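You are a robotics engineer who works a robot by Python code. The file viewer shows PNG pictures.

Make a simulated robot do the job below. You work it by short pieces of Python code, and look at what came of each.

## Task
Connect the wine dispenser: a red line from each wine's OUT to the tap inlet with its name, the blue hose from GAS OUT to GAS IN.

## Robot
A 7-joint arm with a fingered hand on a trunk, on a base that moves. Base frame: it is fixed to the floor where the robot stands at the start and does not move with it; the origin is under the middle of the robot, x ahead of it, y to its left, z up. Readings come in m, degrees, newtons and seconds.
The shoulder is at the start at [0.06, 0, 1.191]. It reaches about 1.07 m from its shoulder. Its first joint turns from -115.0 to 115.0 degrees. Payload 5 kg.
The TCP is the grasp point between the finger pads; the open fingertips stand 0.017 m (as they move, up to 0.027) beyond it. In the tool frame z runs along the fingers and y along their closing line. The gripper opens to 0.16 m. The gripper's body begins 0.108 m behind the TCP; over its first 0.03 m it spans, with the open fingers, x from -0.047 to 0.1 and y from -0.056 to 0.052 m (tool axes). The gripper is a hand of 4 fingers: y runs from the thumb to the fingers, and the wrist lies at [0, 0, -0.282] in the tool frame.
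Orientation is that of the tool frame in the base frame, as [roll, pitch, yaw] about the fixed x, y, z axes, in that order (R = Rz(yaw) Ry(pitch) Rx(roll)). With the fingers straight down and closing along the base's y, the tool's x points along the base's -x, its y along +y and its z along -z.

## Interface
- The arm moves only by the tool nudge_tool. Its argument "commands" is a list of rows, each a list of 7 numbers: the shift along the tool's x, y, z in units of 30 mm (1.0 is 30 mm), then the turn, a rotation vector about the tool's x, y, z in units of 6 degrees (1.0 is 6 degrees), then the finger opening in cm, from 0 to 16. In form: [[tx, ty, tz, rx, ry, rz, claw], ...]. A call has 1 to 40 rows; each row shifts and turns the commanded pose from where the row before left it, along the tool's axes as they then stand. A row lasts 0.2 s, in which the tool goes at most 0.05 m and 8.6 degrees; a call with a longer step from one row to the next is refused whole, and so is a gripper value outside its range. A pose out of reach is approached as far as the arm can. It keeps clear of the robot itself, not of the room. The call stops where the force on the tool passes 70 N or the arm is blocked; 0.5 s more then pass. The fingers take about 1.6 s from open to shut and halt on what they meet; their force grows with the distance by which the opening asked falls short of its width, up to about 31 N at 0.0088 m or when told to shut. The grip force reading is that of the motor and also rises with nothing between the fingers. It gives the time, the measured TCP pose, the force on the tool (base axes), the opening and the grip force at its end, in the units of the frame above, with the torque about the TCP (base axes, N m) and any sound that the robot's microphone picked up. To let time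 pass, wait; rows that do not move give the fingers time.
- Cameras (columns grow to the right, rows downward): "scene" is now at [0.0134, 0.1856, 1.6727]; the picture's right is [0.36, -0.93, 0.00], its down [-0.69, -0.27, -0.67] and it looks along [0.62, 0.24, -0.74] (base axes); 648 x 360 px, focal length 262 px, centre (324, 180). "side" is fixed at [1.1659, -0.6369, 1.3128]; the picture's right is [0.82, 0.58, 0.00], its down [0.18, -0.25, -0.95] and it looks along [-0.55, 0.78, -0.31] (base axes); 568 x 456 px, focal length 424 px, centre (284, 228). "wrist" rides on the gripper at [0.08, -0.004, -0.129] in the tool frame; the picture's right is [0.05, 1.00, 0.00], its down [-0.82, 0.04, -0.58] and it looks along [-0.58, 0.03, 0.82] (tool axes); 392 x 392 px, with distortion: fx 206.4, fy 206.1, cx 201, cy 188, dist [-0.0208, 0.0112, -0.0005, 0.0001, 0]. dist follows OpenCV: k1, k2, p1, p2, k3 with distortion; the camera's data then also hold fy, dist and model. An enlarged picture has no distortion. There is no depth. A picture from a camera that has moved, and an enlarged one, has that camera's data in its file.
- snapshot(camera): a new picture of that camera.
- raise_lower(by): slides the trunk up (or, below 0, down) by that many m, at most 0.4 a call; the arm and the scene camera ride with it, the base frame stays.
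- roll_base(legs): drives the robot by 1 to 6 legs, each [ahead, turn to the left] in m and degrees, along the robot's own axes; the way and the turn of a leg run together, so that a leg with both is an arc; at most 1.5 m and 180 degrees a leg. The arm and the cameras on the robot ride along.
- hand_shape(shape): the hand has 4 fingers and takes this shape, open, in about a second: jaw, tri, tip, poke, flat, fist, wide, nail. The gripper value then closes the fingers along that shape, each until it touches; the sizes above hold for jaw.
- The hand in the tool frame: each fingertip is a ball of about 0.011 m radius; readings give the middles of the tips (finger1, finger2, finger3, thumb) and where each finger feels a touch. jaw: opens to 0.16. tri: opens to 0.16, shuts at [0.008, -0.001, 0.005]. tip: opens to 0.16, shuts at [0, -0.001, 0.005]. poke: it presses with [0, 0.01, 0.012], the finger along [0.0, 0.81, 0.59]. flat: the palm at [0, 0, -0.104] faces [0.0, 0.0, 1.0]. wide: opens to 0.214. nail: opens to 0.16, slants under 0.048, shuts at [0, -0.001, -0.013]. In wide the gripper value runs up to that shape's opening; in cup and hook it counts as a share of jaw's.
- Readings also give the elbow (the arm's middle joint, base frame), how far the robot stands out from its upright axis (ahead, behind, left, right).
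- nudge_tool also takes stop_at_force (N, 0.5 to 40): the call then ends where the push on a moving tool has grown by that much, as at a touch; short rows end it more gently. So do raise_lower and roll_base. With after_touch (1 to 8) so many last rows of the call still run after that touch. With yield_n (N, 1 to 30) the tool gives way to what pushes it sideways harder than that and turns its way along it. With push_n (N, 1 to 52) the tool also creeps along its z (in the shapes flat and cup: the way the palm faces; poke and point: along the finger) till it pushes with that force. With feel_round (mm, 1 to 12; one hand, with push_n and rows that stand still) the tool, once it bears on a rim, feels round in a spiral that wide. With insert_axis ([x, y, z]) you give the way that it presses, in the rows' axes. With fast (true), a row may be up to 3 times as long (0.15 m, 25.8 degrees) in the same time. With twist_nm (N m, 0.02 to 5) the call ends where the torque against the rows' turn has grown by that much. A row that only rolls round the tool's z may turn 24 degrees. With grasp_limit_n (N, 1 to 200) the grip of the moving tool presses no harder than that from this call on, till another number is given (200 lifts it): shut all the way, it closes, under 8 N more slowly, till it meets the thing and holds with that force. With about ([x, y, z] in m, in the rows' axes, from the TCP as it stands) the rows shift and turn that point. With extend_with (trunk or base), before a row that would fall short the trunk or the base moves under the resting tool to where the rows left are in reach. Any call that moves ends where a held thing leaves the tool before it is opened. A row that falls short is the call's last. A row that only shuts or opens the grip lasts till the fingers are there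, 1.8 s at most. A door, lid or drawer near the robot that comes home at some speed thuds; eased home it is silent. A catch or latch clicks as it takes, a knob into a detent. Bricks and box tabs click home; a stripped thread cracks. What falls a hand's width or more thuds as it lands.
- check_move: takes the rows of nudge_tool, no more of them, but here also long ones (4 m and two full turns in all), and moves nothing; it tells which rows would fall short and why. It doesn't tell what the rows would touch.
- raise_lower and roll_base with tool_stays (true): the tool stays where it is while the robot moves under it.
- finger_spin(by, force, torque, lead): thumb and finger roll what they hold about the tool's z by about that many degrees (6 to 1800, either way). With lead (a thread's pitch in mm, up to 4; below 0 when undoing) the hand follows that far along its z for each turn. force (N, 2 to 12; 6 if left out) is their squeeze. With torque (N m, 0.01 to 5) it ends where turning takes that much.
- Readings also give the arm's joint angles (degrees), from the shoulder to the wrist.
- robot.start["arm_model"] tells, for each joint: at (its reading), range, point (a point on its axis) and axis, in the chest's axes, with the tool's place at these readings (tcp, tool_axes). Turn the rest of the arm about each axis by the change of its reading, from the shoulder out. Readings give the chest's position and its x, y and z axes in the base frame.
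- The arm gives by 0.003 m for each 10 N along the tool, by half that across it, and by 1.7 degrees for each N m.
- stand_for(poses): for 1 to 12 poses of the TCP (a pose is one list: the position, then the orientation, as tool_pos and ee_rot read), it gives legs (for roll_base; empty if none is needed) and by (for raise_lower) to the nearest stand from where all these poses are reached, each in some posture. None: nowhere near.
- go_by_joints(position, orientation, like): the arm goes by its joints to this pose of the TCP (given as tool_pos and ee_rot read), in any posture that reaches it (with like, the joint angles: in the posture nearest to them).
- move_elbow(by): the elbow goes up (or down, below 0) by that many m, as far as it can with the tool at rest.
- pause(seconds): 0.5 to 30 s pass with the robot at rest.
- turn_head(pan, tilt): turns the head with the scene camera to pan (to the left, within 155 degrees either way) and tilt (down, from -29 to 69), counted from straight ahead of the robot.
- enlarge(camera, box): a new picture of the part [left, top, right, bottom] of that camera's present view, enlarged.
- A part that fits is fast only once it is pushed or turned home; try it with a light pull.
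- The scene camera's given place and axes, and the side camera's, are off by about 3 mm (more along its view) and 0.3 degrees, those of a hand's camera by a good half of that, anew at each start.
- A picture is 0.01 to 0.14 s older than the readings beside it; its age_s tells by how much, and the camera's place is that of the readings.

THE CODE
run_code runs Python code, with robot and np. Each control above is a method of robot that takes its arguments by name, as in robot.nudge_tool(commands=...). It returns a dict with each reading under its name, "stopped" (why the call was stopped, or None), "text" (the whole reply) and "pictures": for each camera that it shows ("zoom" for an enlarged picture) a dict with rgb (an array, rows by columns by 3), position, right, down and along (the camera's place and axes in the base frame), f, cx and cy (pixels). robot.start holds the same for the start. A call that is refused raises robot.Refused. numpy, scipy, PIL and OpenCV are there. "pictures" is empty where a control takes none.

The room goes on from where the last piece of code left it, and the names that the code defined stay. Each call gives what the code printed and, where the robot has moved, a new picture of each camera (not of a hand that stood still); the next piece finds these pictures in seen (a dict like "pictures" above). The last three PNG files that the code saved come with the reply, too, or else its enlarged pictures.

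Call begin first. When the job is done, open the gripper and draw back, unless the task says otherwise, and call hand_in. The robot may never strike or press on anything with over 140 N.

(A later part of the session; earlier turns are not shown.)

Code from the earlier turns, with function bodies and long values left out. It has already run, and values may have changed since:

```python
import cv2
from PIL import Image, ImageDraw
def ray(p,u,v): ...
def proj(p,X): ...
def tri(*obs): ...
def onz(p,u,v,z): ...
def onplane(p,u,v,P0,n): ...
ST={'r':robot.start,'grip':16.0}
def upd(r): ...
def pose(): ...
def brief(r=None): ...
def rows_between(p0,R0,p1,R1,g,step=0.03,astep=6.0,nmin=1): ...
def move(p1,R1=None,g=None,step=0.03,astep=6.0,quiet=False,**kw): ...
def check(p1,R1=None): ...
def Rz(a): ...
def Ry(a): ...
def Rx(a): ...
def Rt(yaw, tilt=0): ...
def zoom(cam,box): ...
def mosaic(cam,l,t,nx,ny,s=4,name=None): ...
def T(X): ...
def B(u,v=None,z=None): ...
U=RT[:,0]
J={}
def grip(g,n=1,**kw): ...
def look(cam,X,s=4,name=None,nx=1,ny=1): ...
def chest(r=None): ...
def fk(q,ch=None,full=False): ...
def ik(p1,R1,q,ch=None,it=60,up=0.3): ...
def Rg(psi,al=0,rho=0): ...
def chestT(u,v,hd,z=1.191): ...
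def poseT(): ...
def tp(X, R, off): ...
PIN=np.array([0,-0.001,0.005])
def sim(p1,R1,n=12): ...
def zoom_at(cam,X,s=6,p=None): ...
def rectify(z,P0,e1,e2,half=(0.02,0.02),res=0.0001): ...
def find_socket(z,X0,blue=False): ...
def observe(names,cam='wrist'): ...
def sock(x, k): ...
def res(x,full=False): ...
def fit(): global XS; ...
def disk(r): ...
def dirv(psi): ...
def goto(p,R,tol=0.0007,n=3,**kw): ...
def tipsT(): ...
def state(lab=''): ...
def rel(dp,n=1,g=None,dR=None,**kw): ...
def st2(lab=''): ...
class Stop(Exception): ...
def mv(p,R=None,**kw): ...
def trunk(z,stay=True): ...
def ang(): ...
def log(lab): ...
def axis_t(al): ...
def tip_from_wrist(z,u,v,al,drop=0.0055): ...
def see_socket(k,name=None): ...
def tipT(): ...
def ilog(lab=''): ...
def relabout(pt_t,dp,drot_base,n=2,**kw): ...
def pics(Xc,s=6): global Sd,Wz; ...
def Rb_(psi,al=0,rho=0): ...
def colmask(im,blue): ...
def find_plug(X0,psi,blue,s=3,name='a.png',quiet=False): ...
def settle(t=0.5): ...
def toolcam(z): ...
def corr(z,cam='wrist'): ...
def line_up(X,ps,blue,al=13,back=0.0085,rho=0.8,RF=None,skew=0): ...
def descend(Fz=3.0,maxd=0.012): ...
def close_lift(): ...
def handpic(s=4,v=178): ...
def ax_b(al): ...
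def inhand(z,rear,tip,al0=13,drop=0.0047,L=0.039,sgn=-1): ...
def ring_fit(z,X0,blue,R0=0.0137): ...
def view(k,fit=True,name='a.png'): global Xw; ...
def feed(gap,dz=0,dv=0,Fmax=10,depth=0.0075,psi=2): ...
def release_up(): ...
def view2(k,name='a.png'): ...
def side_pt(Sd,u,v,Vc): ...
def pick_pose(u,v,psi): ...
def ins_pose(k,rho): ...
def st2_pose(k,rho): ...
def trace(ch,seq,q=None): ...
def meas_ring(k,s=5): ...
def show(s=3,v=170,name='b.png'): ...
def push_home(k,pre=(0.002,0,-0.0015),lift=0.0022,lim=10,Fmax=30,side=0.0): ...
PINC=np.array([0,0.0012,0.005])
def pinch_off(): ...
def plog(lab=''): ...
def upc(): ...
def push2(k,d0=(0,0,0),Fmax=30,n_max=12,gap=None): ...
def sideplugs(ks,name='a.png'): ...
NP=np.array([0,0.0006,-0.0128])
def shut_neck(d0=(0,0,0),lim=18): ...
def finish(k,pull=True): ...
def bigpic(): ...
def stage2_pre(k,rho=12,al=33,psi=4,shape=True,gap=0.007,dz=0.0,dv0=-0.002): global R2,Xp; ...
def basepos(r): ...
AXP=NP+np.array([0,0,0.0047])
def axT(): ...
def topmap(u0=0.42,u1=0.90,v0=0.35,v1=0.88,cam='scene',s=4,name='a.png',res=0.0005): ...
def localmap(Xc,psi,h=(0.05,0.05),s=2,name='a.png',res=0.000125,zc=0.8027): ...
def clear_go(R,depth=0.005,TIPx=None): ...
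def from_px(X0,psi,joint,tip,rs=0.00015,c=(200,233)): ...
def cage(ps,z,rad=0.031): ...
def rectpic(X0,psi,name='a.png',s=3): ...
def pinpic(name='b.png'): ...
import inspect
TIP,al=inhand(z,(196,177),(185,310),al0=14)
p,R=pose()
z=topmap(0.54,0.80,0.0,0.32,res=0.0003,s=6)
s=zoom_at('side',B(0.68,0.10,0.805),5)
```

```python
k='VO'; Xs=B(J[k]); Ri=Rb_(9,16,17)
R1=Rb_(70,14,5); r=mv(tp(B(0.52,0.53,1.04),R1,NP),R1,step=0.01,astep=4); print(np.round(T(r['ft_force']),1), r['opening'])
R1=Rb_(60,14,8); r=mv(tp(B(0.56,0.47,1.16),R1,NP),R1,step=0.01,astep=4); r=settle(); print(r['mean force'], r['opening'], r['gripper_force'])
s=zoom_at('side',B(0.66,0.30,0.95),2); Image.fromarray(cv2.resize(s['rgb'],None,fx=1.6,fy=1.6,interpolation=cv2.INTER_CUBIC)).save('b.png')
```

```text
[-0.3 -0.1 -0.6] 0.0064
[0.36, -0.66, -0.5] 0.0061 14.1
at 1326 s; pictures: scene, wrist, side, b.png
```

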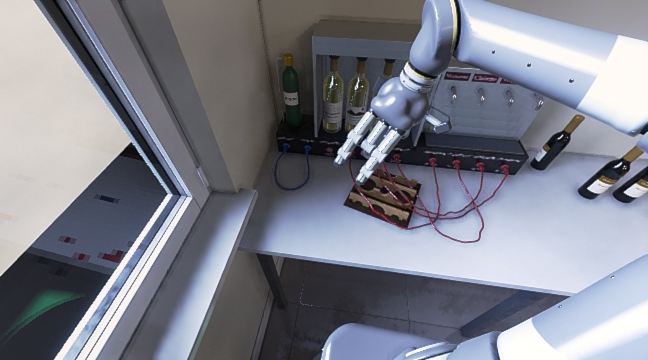

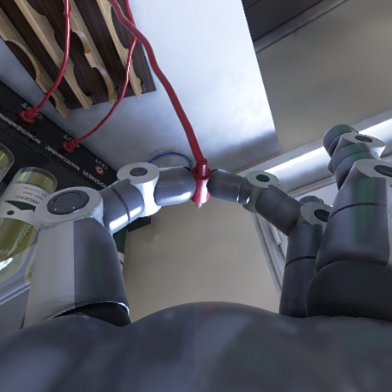

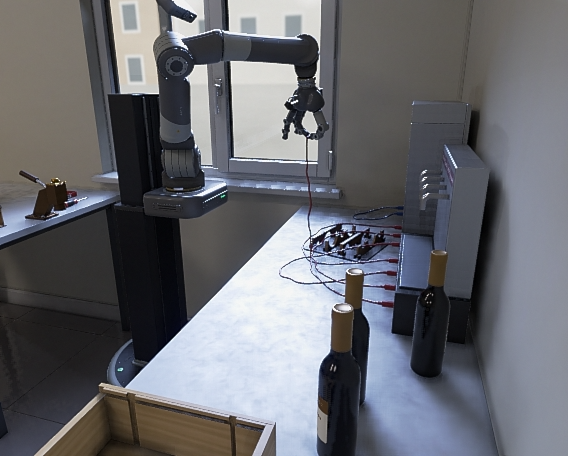

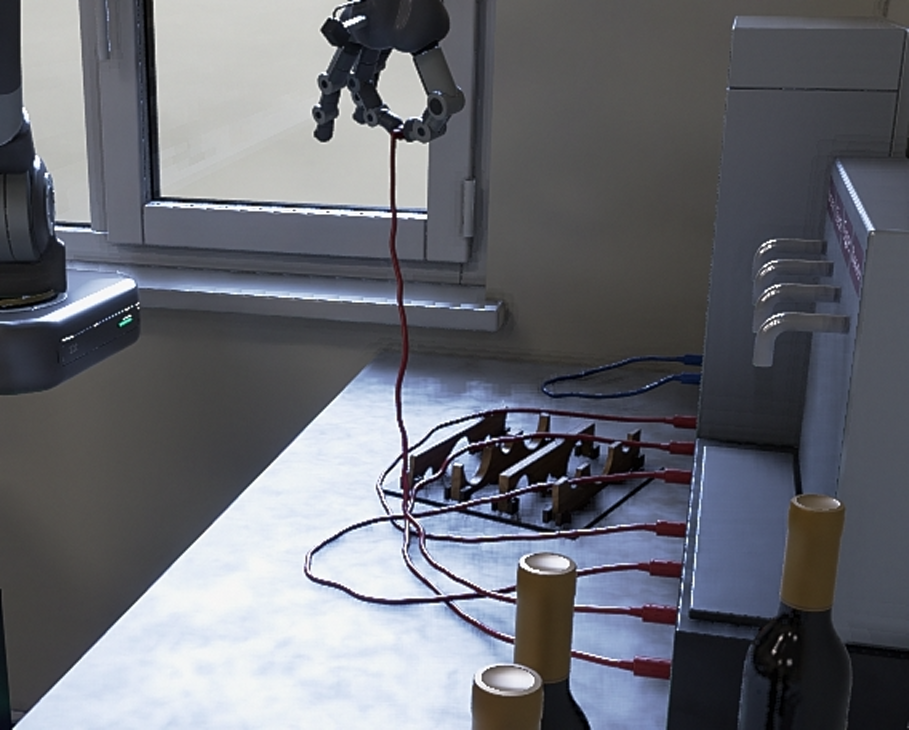

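```python
R1=Rb_(42,15,11); r=mv(tp(B(0.66,0.51,1.13),R1,NP),R1,step=0.01,astep=3); print(np.round(T(r['ft_force']),1), r['opening'])
R1=Rb_(25,16,14); r=mv(tp(B(0.73,0.565,1.04),R1,NP),R1,step=0.01,astep=3); r=settle(); print(r['mean force'], r['opening'], r['gripper_force'])
s=zoom_at('side',B(0.70,0.30,0.92),2.5); Image.fromarray(cv2.resize(s['rgb'],None,fx=1.6,fy=1.6,interpolation=cv2.INTER_CUBIC)).save('b.png')
z=bigpic()
```

```text
[ 0.6  0.2 -0.1] 0.0061
[0.0, 0.01, 0.24] 0.0061 14.2
at 1332 s; pictures: scene, wrist, side, b.png, a.png
```

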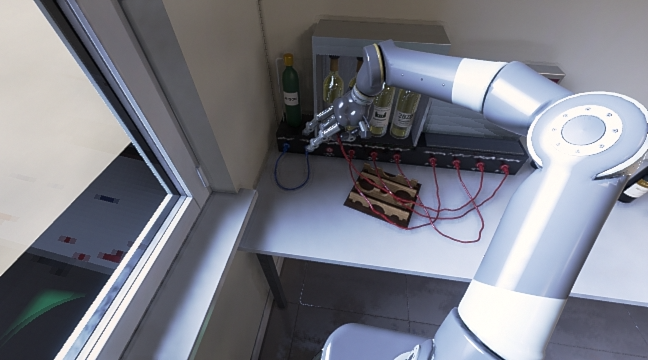

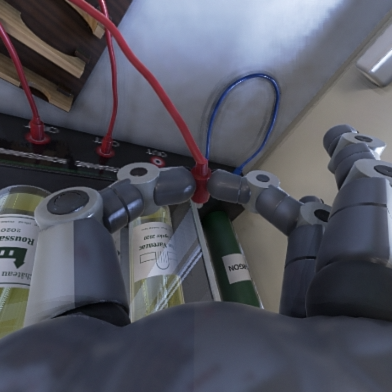

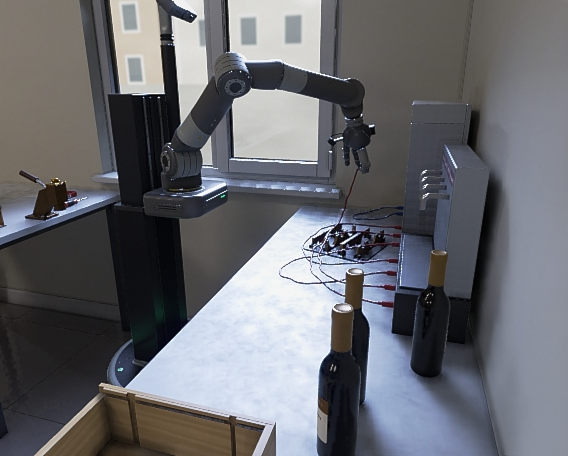

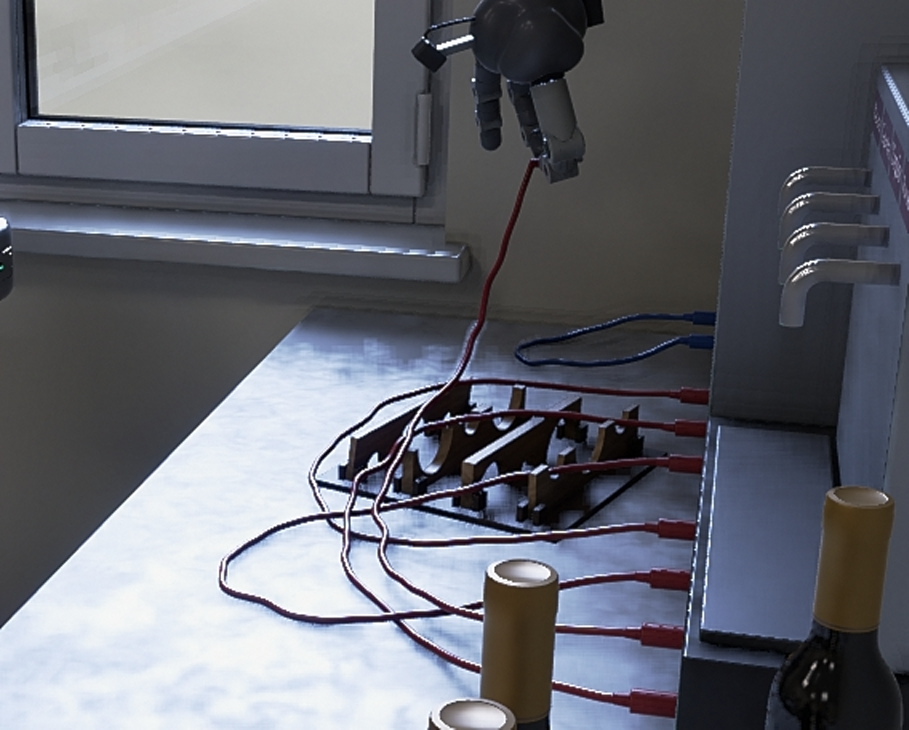

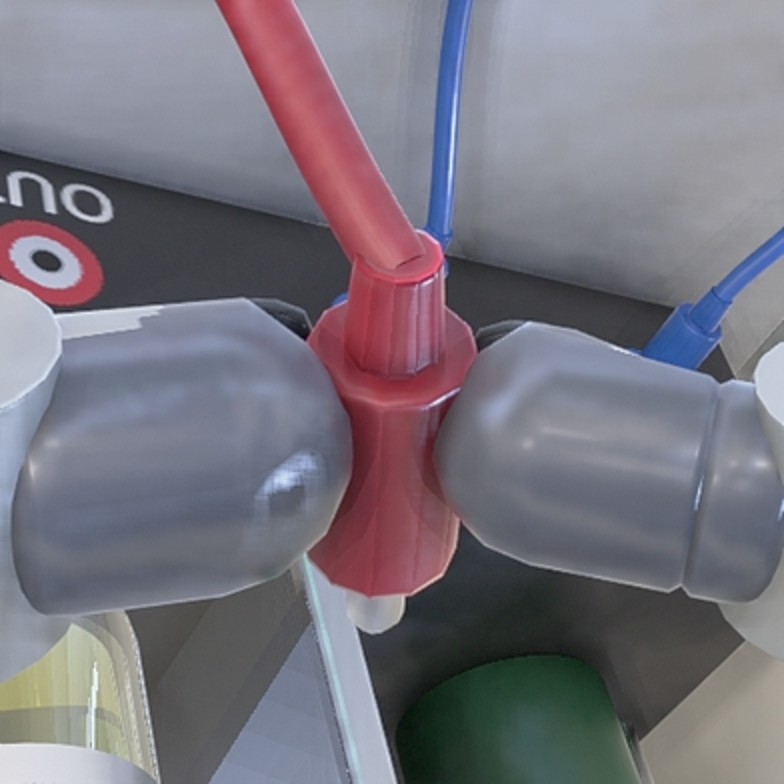

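```python
R1=Rb_(15,16,16); r=mv(tp(B(0.775,0.595,0.96),R1,NP),R1,step=0.008,astep=3,stop_at_force=5); print(np.round(T(r['ft_force']),1), r['opening'])
r=mv(tp(B(0.81,0.603,0.885),Ri,NP),Ri,step=0.008,astep=3,stop_at_force=5); r=settle(); print(r['mean force'], r['opening'], r['gripper_force'])
s=zoom_at('side',B(0.72,0.35,0.85),3); Image.fromarray(cv2.resize(s['rgb'],None,fx=1.6,fy=1.6,interpolation=cv2.INTER_CUBIC)).save('b.png')
z=bigpic(); print(meas_ring('VO',3)[0], J['VO'])
```

```text
[-0.3  0.3 -0.4] 0.0061
[-0.01, -0.04, -0.55] 0.0061 13.8
ring inliers 91 of 92
ring inliers 92 of 93
[0.8924 0.6082 0.8403] [0.8917 0.609  0.8403]
at 1341 s; pictures: scene, wrist, side, b.png, a.png
```

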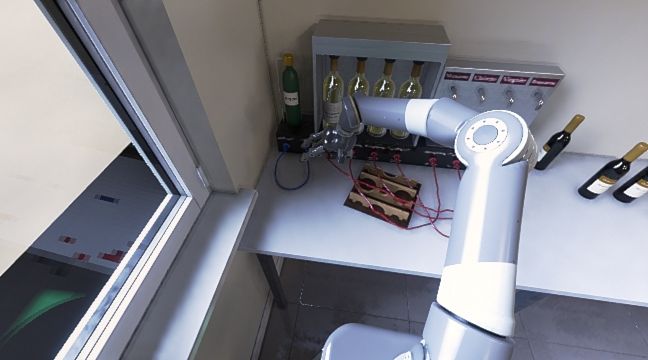

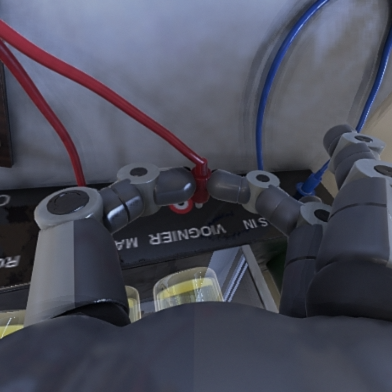

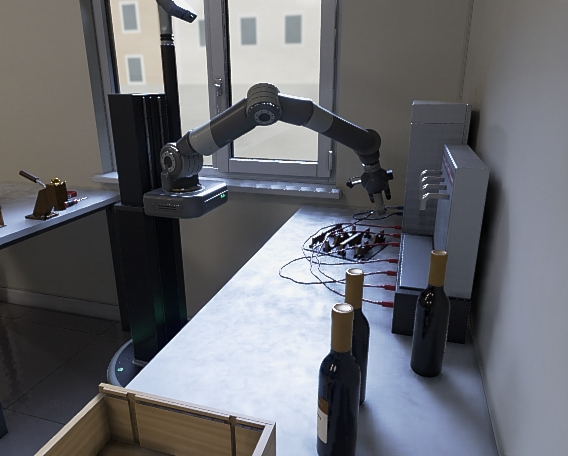

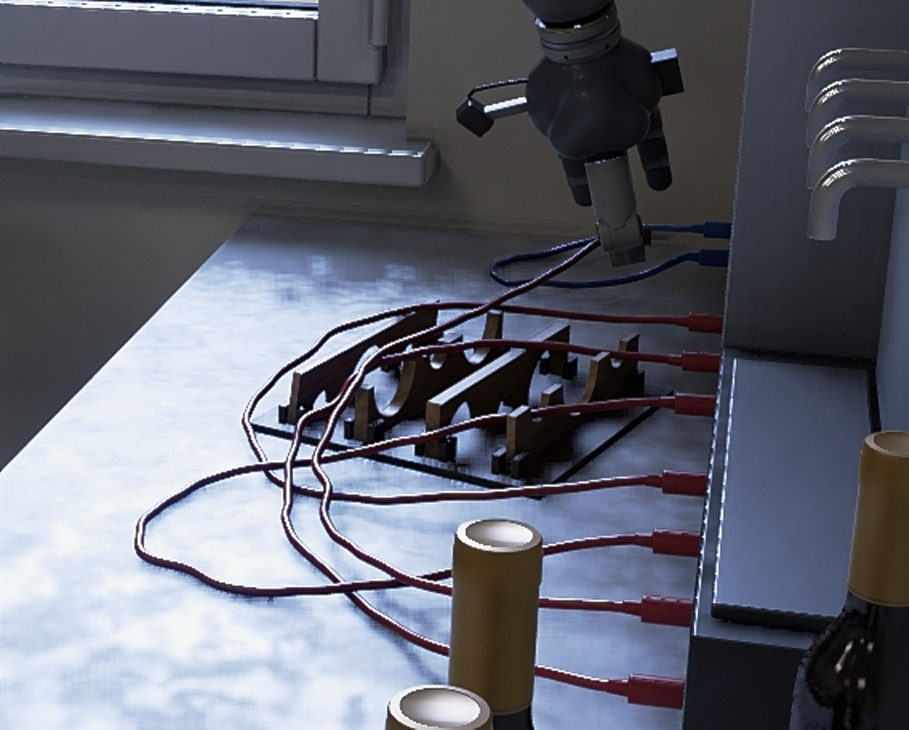

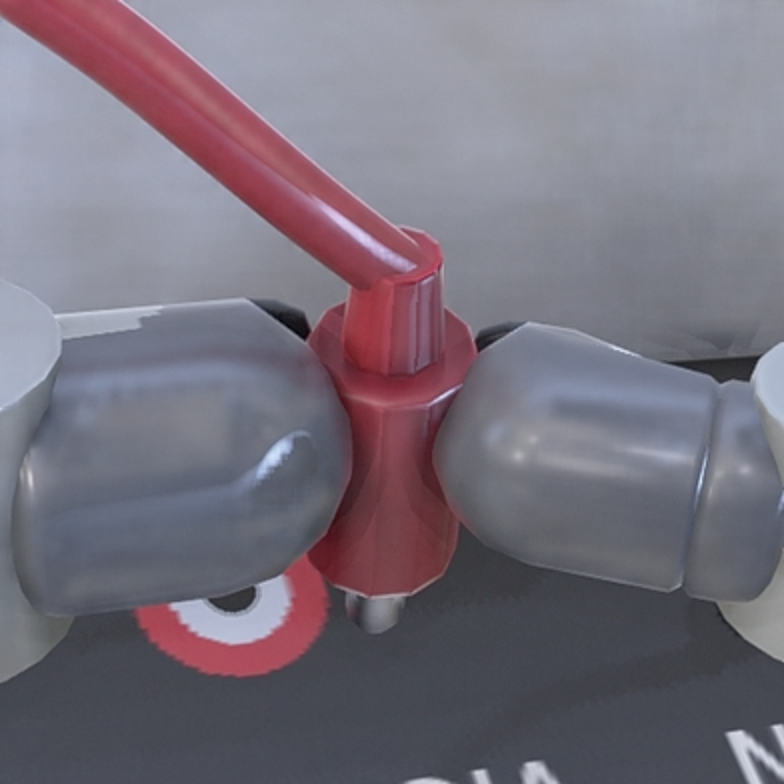

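```python
TIP,al=inhand(z,(196,175),(186,310),al0=14)
r=mv(tp(Xs-0.03*U+[0,0,0.015],Ri,TIP),Ri,step=0.008,stop_at_force=4)
r=mv(tp(Xs-0.012*U+[0,0,0.002],Ri,TIP),Ri,step=0.008,stop_at_force=4); r=settle(); print(r['mean force'],r.get('touch'))
view(k)
```

```text
al_eff 13.25 skew -0.3 tip [-0.0316  0.     -0.0005] tip ahead of pinch 33.6 fit 0.01
[-0.11, -0.47, -0.08] [None, [0.0003, 0.0066, -0.0094], None, [-0.0012, -0.0064, -0.0087]]
ring inliers 100 of 101
tip - ring (wrist) mm [-11.6  -0.6   3.8] ring - J [ 0.  -0.3  1. ]
at 1345 s; pictures: scene, wrist, side, a.png
```

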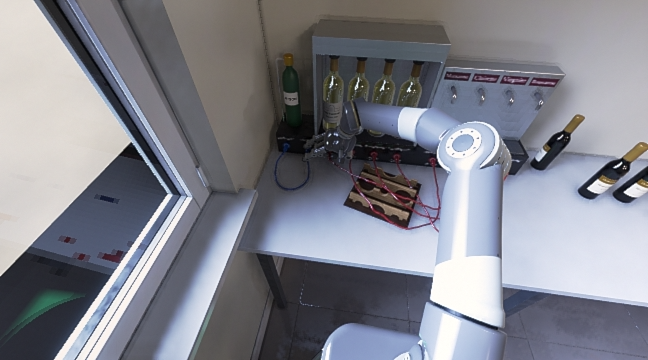

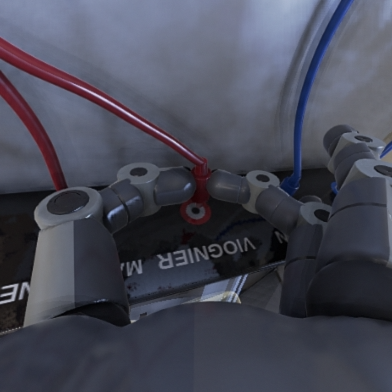

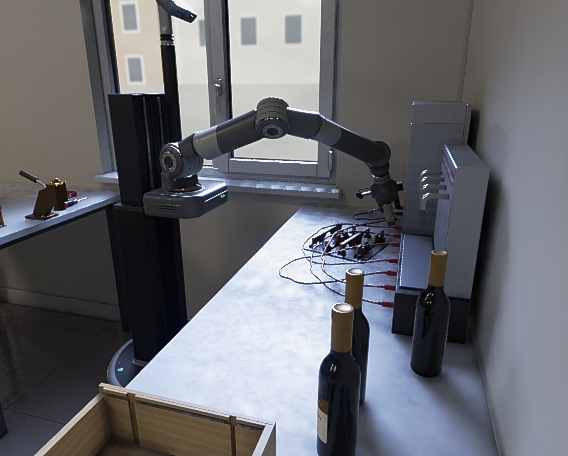

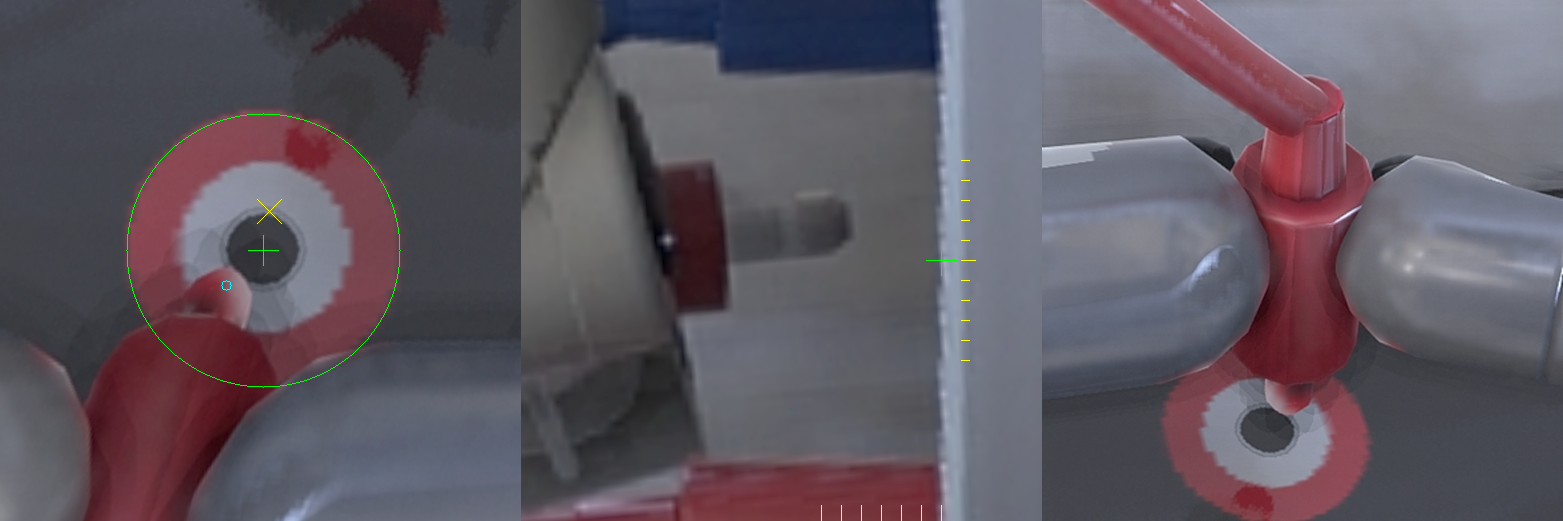

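```python
r=rel(B(0.008,0.0006,-0.0033),2); r=settle(); print(r['mean force'],r.get('touch'))
view(k); pinpic() if False else None
```

```text
[-0.22, 0.28, -0.16] [None, [0.0003, 0.0061, -0.0098], None, [-0.0005, -0.0062, -0.0096]]
ring inliers 101 of 101
tip - ring (wrist) mm [-4.9 -0.2  1. ] ring - J [-0.  -0.5 -0.5]
at 1346 s; pictures: scene, wrist, side, a.png
```

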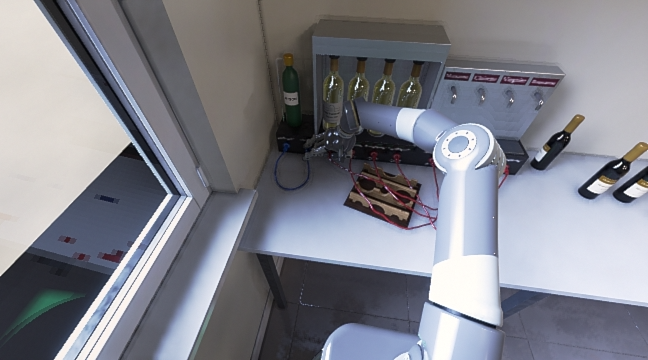

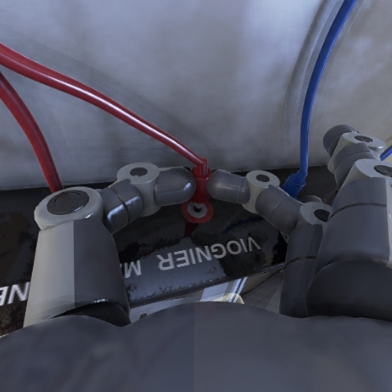

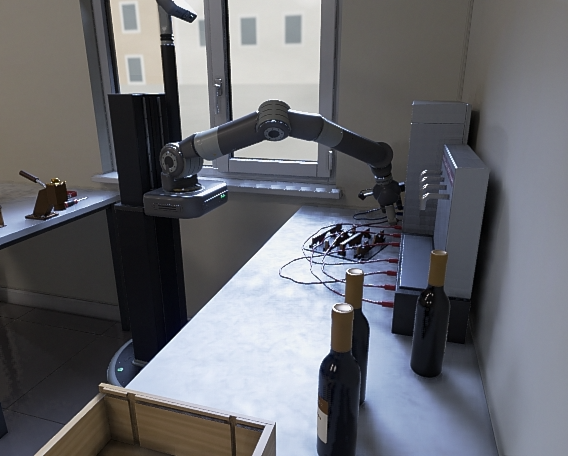

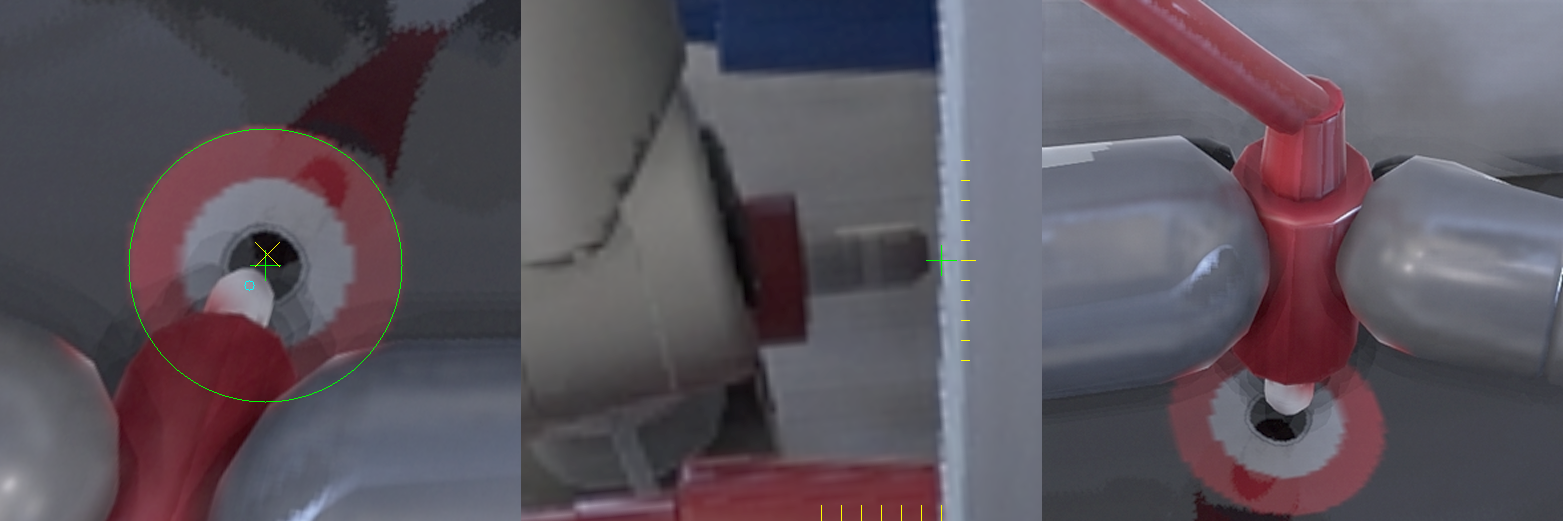

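```python
feed(0.0032,dz=-0.0001,dv=0.0003,psi=3); view(k)
```

```text
0 depth 1.4 F [-1.2 -1.1 -0.3] M [0.01 0.02 0.  ] gf 13.9 0.0061 [([-0.1, -6.4, 2.7], 23), ([-1.4, 9.4, 5.8], 32)] 
1 depth 3.3 F [-1.3 -1.3 -0.5] M [ 0.01  0.02 -0.06] gf 14.6 0.0061 [([0.6, -6.6, 2.7], 23), ([-2.2, 8.3, 5.0], 33)] 
2 depth 3.0 F [-2.4 -1.   0. ] M [ 0.04 -0.06 -0.02] gf 30.5 0.0055 [([-2.1, -6.9, 5.2], 39), ([-3.5, 7.5, 8.2], 50)] spare
3 depth 3.5 F [-5.3 -1.9  0.1] M [ 0.05 -0.09  0.03] gf 31.1 0.005 [([-2.9, -6.9, 6.6], 46), ([-4.3, 8.3, 8.6], 49)] spare
4 depth 5.4 F [-8.2 -3.9  0.7] M [ 0.11 -0.1   0.03] gf 30.8 0.005 [([-2.9, -6.8, 5.8], 44), ([-4.3, 8.0, 8.8], 51)] spare
5 depth 6.0 F [-11.   -4.4  -0.3] M [ 0.07 -0.15  0.12] gf 31.0 0.005 [([-2.7, -6.6, 4.9], 40), ([-4.2, 7.9, 8.8], 51)] spare
ring inliers 81 of 92
tip - ring (wrist) mm [ 4.3  1.6 -0.7] ring - J [ 0.  -0.2  0.1]
at 1349 s; pictures: scene, wrist, side, a.png
```

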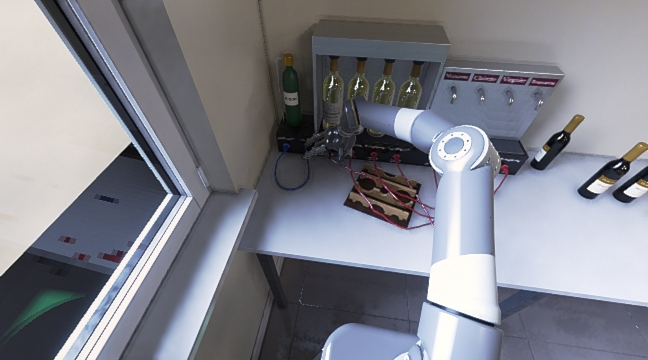

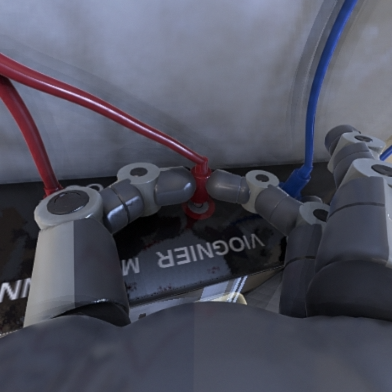

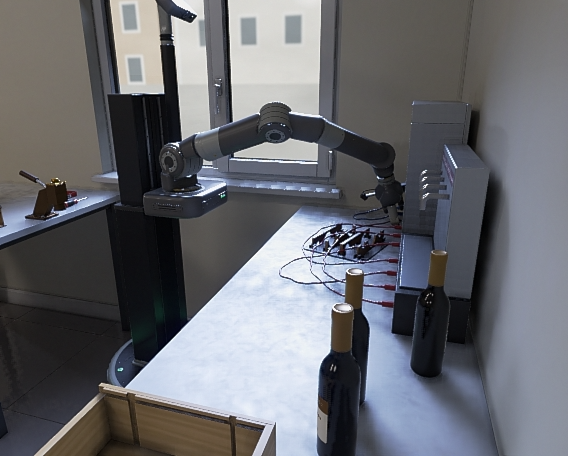

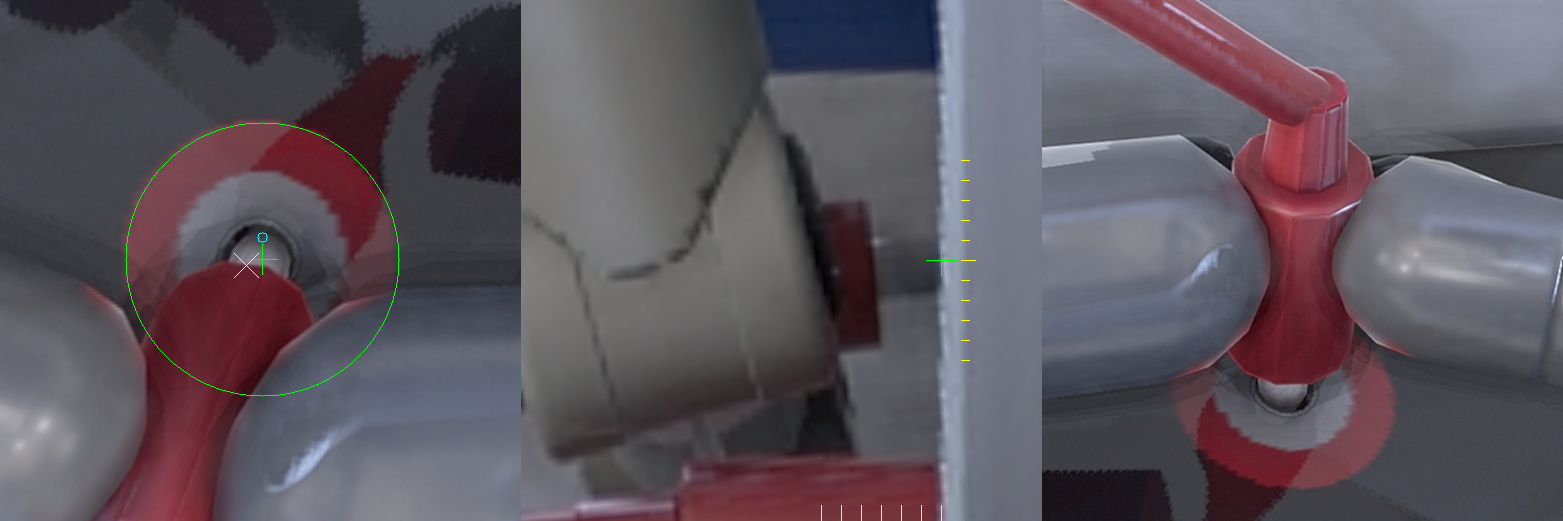

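```python
r=ST['r']; p,R=pose()
print(r['touch']); print([None if t is None else np.round(T(p+R@np.array(t)),4) for t in r['touch']])
print(tipsT())
print(AXP, PINC, NP)
```

```text
[None, [-0.0023, 0.006, -0.0071], [-0.0383, 0.093, 0.0066], [-0.004, -0.0085, -0.0053]]
[None, array([0.8654, 0.612 , 0.8397]), array([0.8906, 0.7009, 0.8625]), array([0.8695, 0.599 , 0.8342])]
[[0.8244 0.6985 0.8466]
 [0.8607 0.6165 0.8454]
 [0.8818 0.7001 0.8623]
 [0.8646 0.5884 0.8388]]
[ 0.      0.0006 -0.0081] [0.     0.0012 0.005 ] [ 0.      0.0006 -0.0128]
at 1349 s; pictures: none, as the robot has not moved
```

```python
r=relabout(AXP,-0.0005*U,[0,0,2.8]); r=settle(); ilog('turned'); print(r['touch'])
view(k)
```

```text
turned tip-sock [ 3.4  2.1 -0.3] F [-8.3 -3.8 -0.4] M [ 0.04 -0.01 -0.11] gf 30.6 op 0.0049 sp [0.0956, 0.005] [([-2.6, -6.9, 5.7], 42), ([-4.8, 8.9, 8.2], 47)]
[None, [-0.0022, 0.0057, -0.0063], None, [-0.0046, -0.0075, -0.0059]]
ring inliers 84 of 93
tip - ring (wrist) mm [ 3.4  1.6 -0.6] ring - J [0.  0.5 0.3]
at 1350 s; pictures: scene, wrist, side, a.png
```

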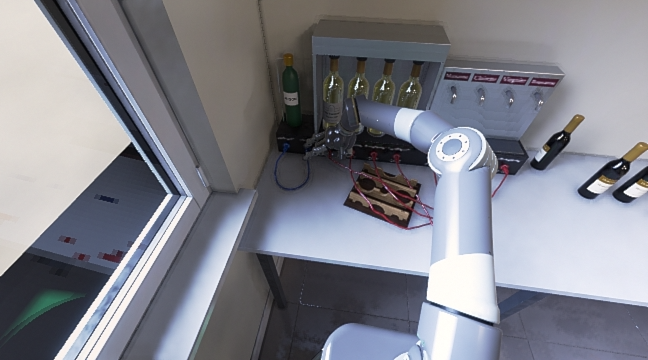

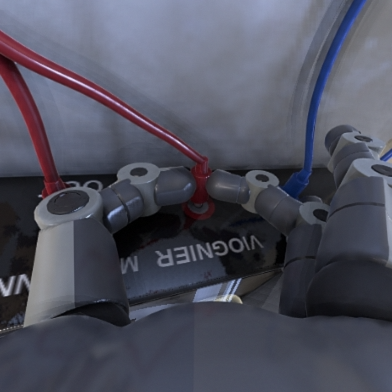

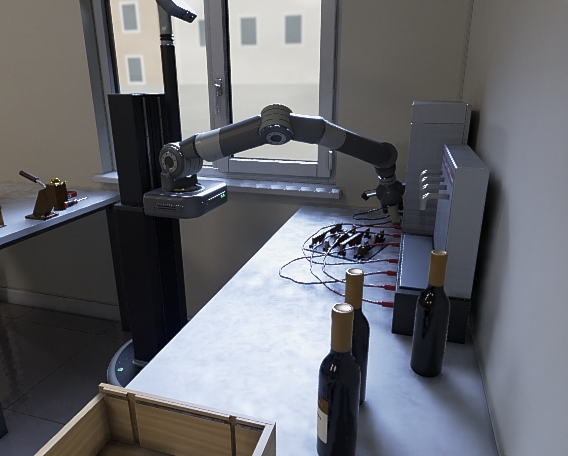

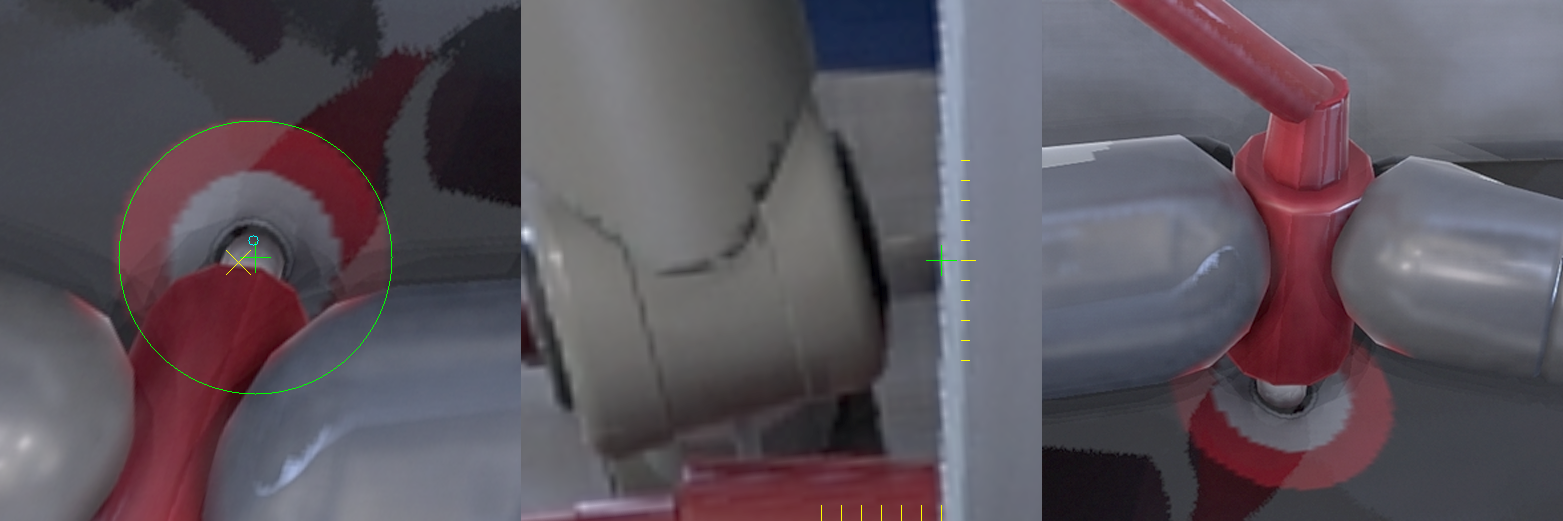

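```python
r=rel(B(-0.0003,0.0018,0.0008),1); r=settle(); ilog('shift'); print(r['touch'])
view(k)
```

```text
shift tip-sock [ 3.4  2.3 -0.3] F [-8.9 -5.7 -0.6] M [ 0.05 -0.03 -0.16] gf 31.0 op 0.0048 sp [0.0956, 0.005] [([-2.2, -7.1, 6.7], 45), ([-3.8, 9.1, 8.0], 44)]
[None, [-0.0018, 0.0055, -0.0053], None, [-0.0036, -0.0073, -0.0061]]
ring inliers 82 of 94
tip - ring (wrist) mm [ 3.4  1.8 -0.6] ring - J [0.  0.5 0.3]
at 1351 s; pictures: scene, wrist, side, a.png
```

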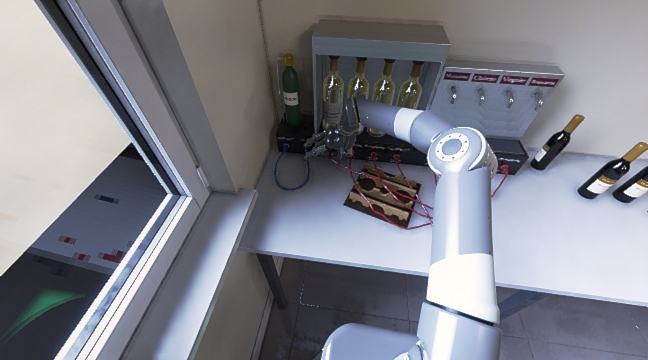

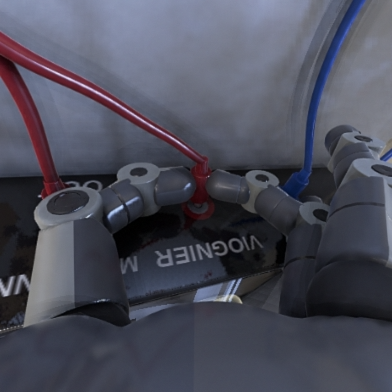

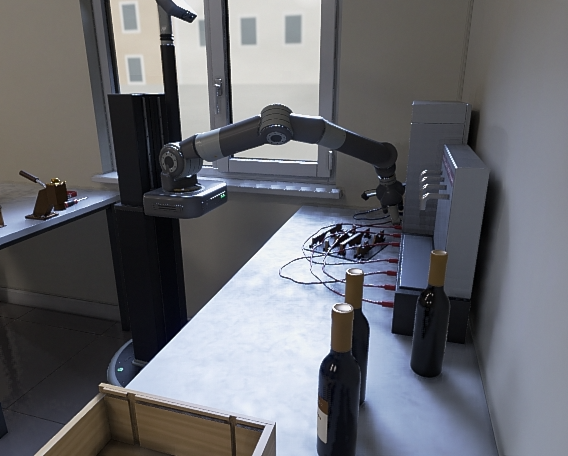

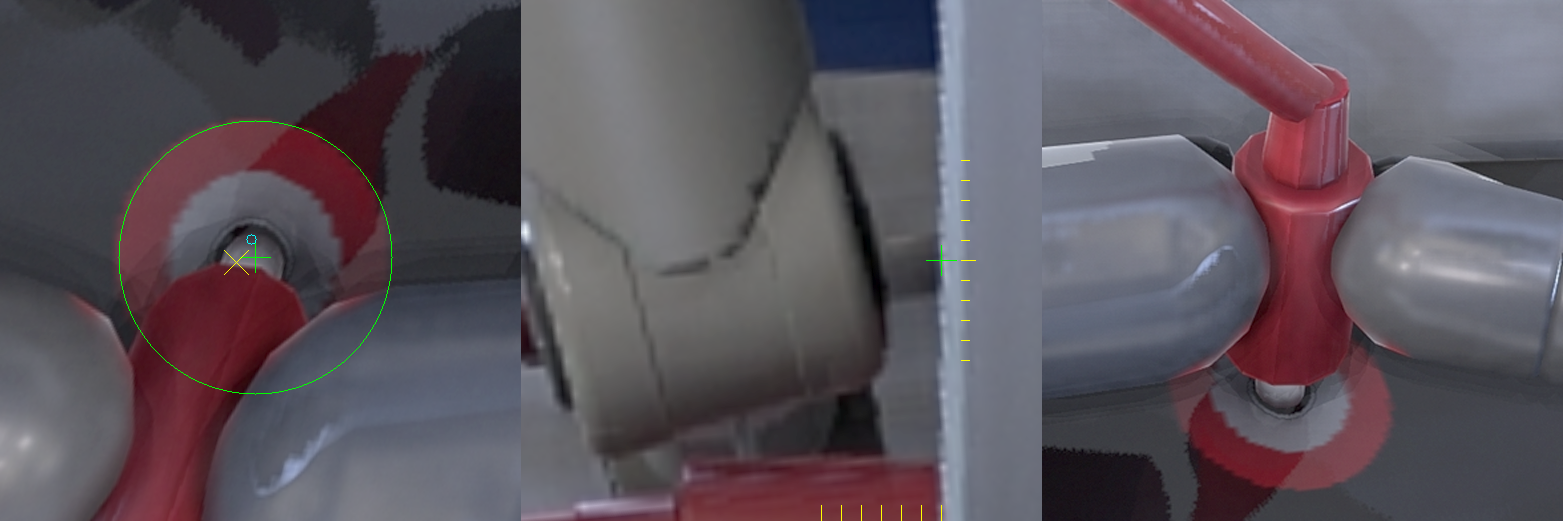

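```python
for i in range(3):
    r=rel(B(0,-0.0012,0),1); r=settle(); ilog('shift%d'%i)
    F=T(r['mean force'])
    if F[1]>-0.8: break
print(r['touch']); view(k)
```

```text
shift0 tip-sock [ 3.4  2.4 -0.3] F [-8.4 -4.8 -1.1] M [ 0.07 -0.04 -0.13] gf 30.9 op 0.0048 sp [0.0956, 0.005] [([-2.0, -6.8, 5.7], 42), ([-4.4, 7.5, 7.8], 50)]
shift1 tip-sock [ 3.4  2.2 -0.2] F [-8.6 -3.4 -0.8] M [ 0.04 -0.04 -0.1 ] gf 31.5 op 0.0048 sp [0.0956, 0.005] [([-1.6, -6.5, 6.6], 46), ([-4.1, 8.3, 8.9], 50)]
shift2 tip-sock [ 3.5  2.1 -0. ] F [-8.3 -3.1 -1.7] M [-0.    0.02 -0.03] gf 31.1 op 0.0046 sp [0.0956, 0.005] [([-2.0, -6.0, 6.4], 48), ([-4.4, 8.6, 8.5], 48)]
[None, [-0.0016, 0.0066, -0.0056], None, [-0.0042, -0.0078, -0.0056]]
ring inliers 84 of 93
tip - ring (wrist) mm [ 3.5  1.6 -0.3] ring - J [0.  0.5 0.3]
at 1354 s; pictures: scene, wrist, side, a.png
```

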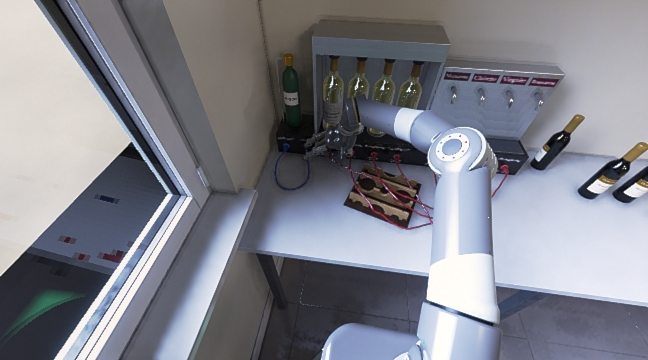

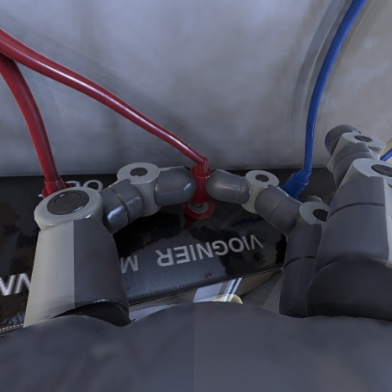

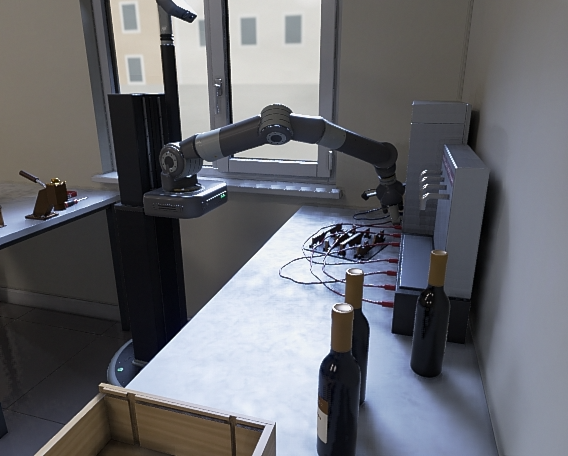

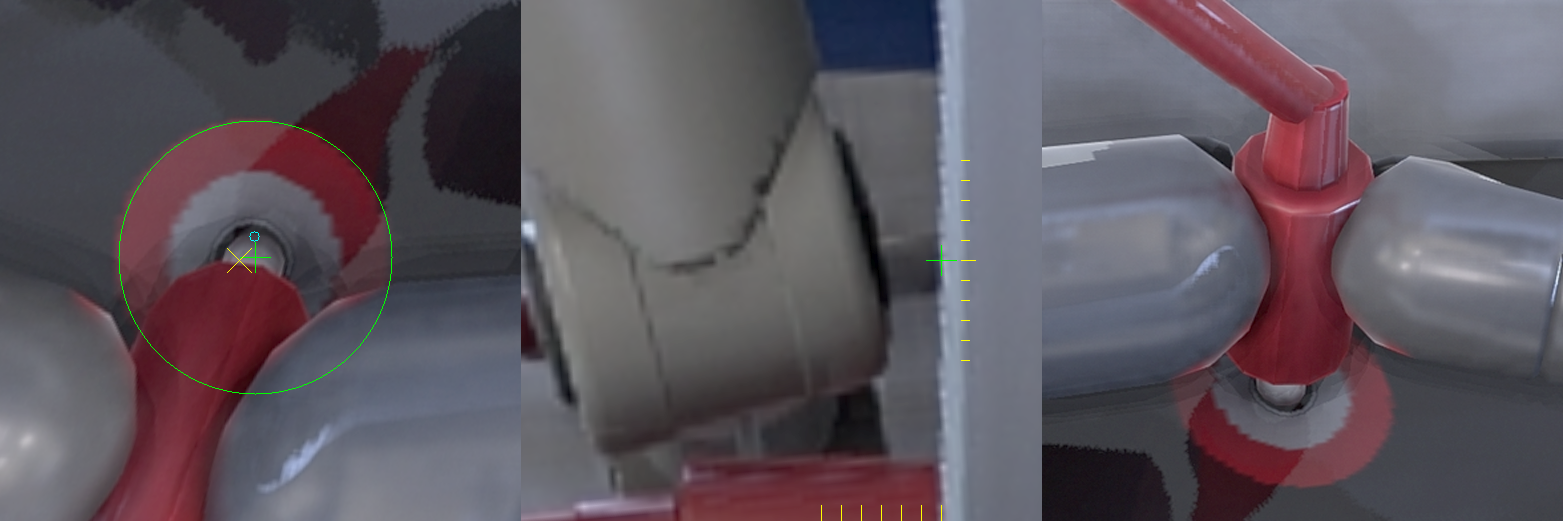

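```python
z=bigpic()
TIPn=np.array([-0.029,-0.002,-0.001])
r=relabout(TIPn,0*U,[0,0,-3.0],n=3); r=settle(); ilog('turn back'); print(r['touch'])
view(k)
```

```text
turn back tip-sock [ 4.1  1.6 -0.8] F [-6.1 -1.6 -1.2] M [ 0.01 -0.06  0.15] gf 31.0 op 0.0046 sp [0.0956, 0.005] [([-2.6, -7.3, 5.6], 40), ([-4.4, 8.2, 7.7], 47)]
[None, [-0.0022, 0.0053, -0.0064], [-0.0395, 0.0926, 0.0062], [-0.0042, -0.0082, -0.0064]]
ring inliers 83 of 94
tip - ring (wrist) mm [ 4.1  1.6 -0.5] ring - J [ 0.   0.  -0.3]
at 1355 s; pictures: scene, wrist, side, a.png
```

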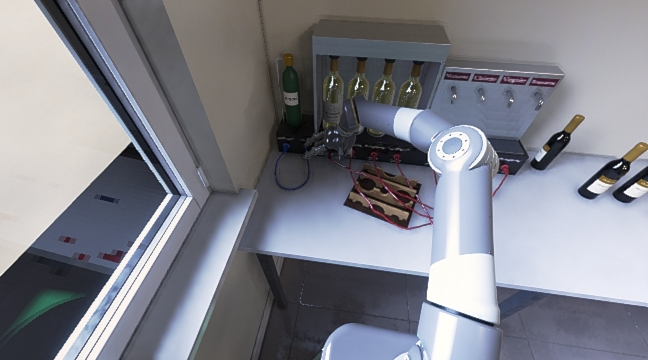

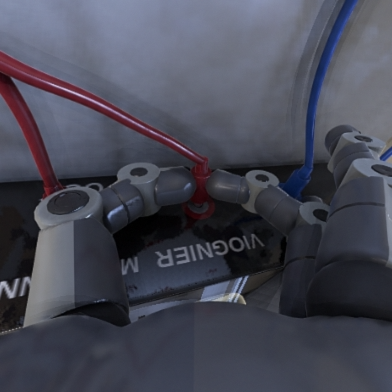

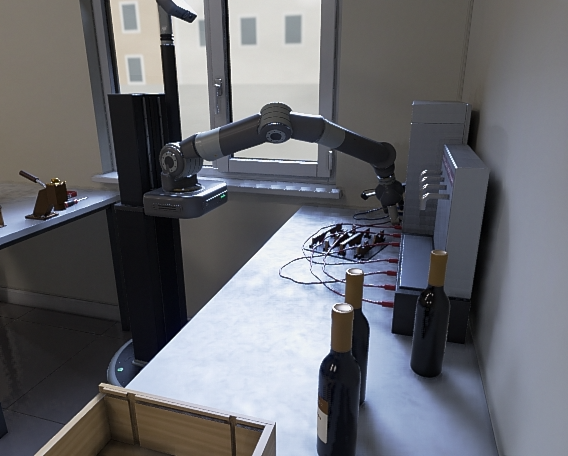

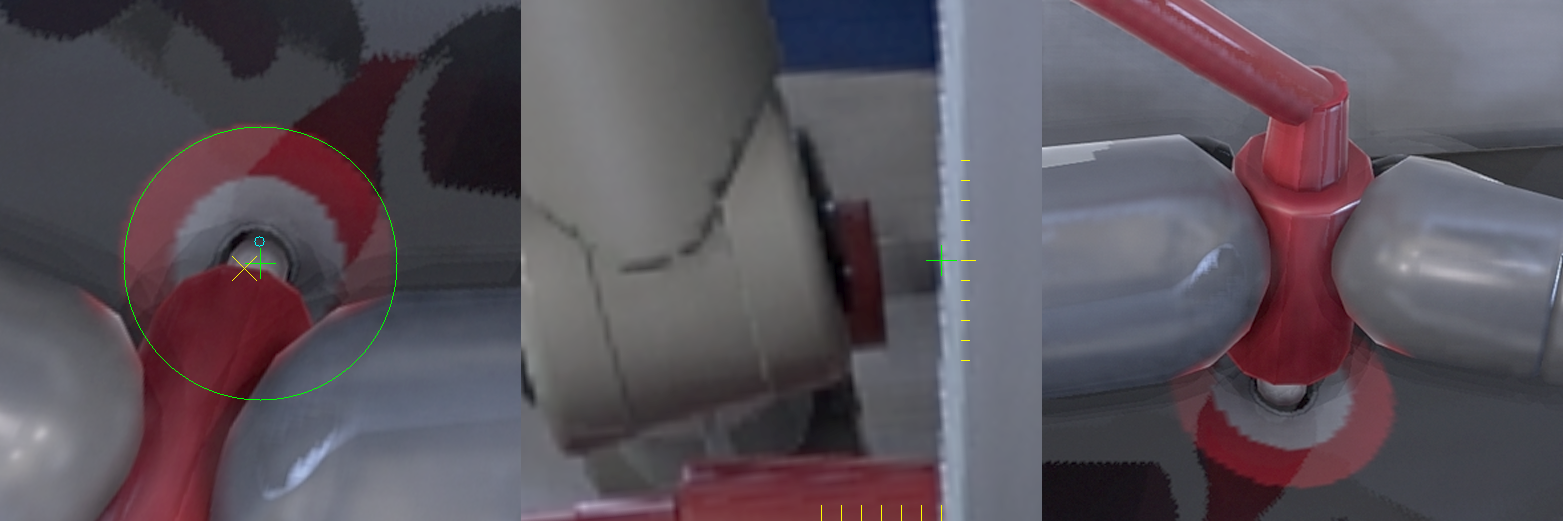

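```python
for i in range(3):
    r=rel(B(0.0012,0.0001,0.0005),1); r=settle(); ilog('push%d'%i)
    F=T(r['mean force'])
    if F[0]<-12 or not r['touch'][1]: break
print(r['touch']); view(k)
```

```text
push0 tip-sock [ 4.3  1.7 -0.7] F [-9.8 -3.3 -2.1] M [ 0.01 -0.09  0.24] gf 30.9 op 0.0046 sp [0.0956, 0.005] [([-2.3, -5.9, 6.2], 48), ([-3.8, 8.3, 7.8], 46)]
push1 tip-sock [ 3.4  3.3 -0.8] F [-12.3  -4.5  -2. ] M [ 0.03 -0.15  0.32] gf 31.0 op 0.0046 sp [0.0956, 0.005] [([-1.6, -6.9, 6.2], 43), ([-4.4, 9.0, 7.9], 45)]
[None, [-0.0012, 0.0057, -0.0058], [-0.0376, 0.0925, 0.0058], [-0.0042, -0.0074, -0.0062]]
ring inliers 83 of 95
tip - ring (wrist) mm [3.4 1.3 0.3] ring - J [-0.   2.  -1.1]
at 1357 s; pictures: scene, wrist, side, a.png
```

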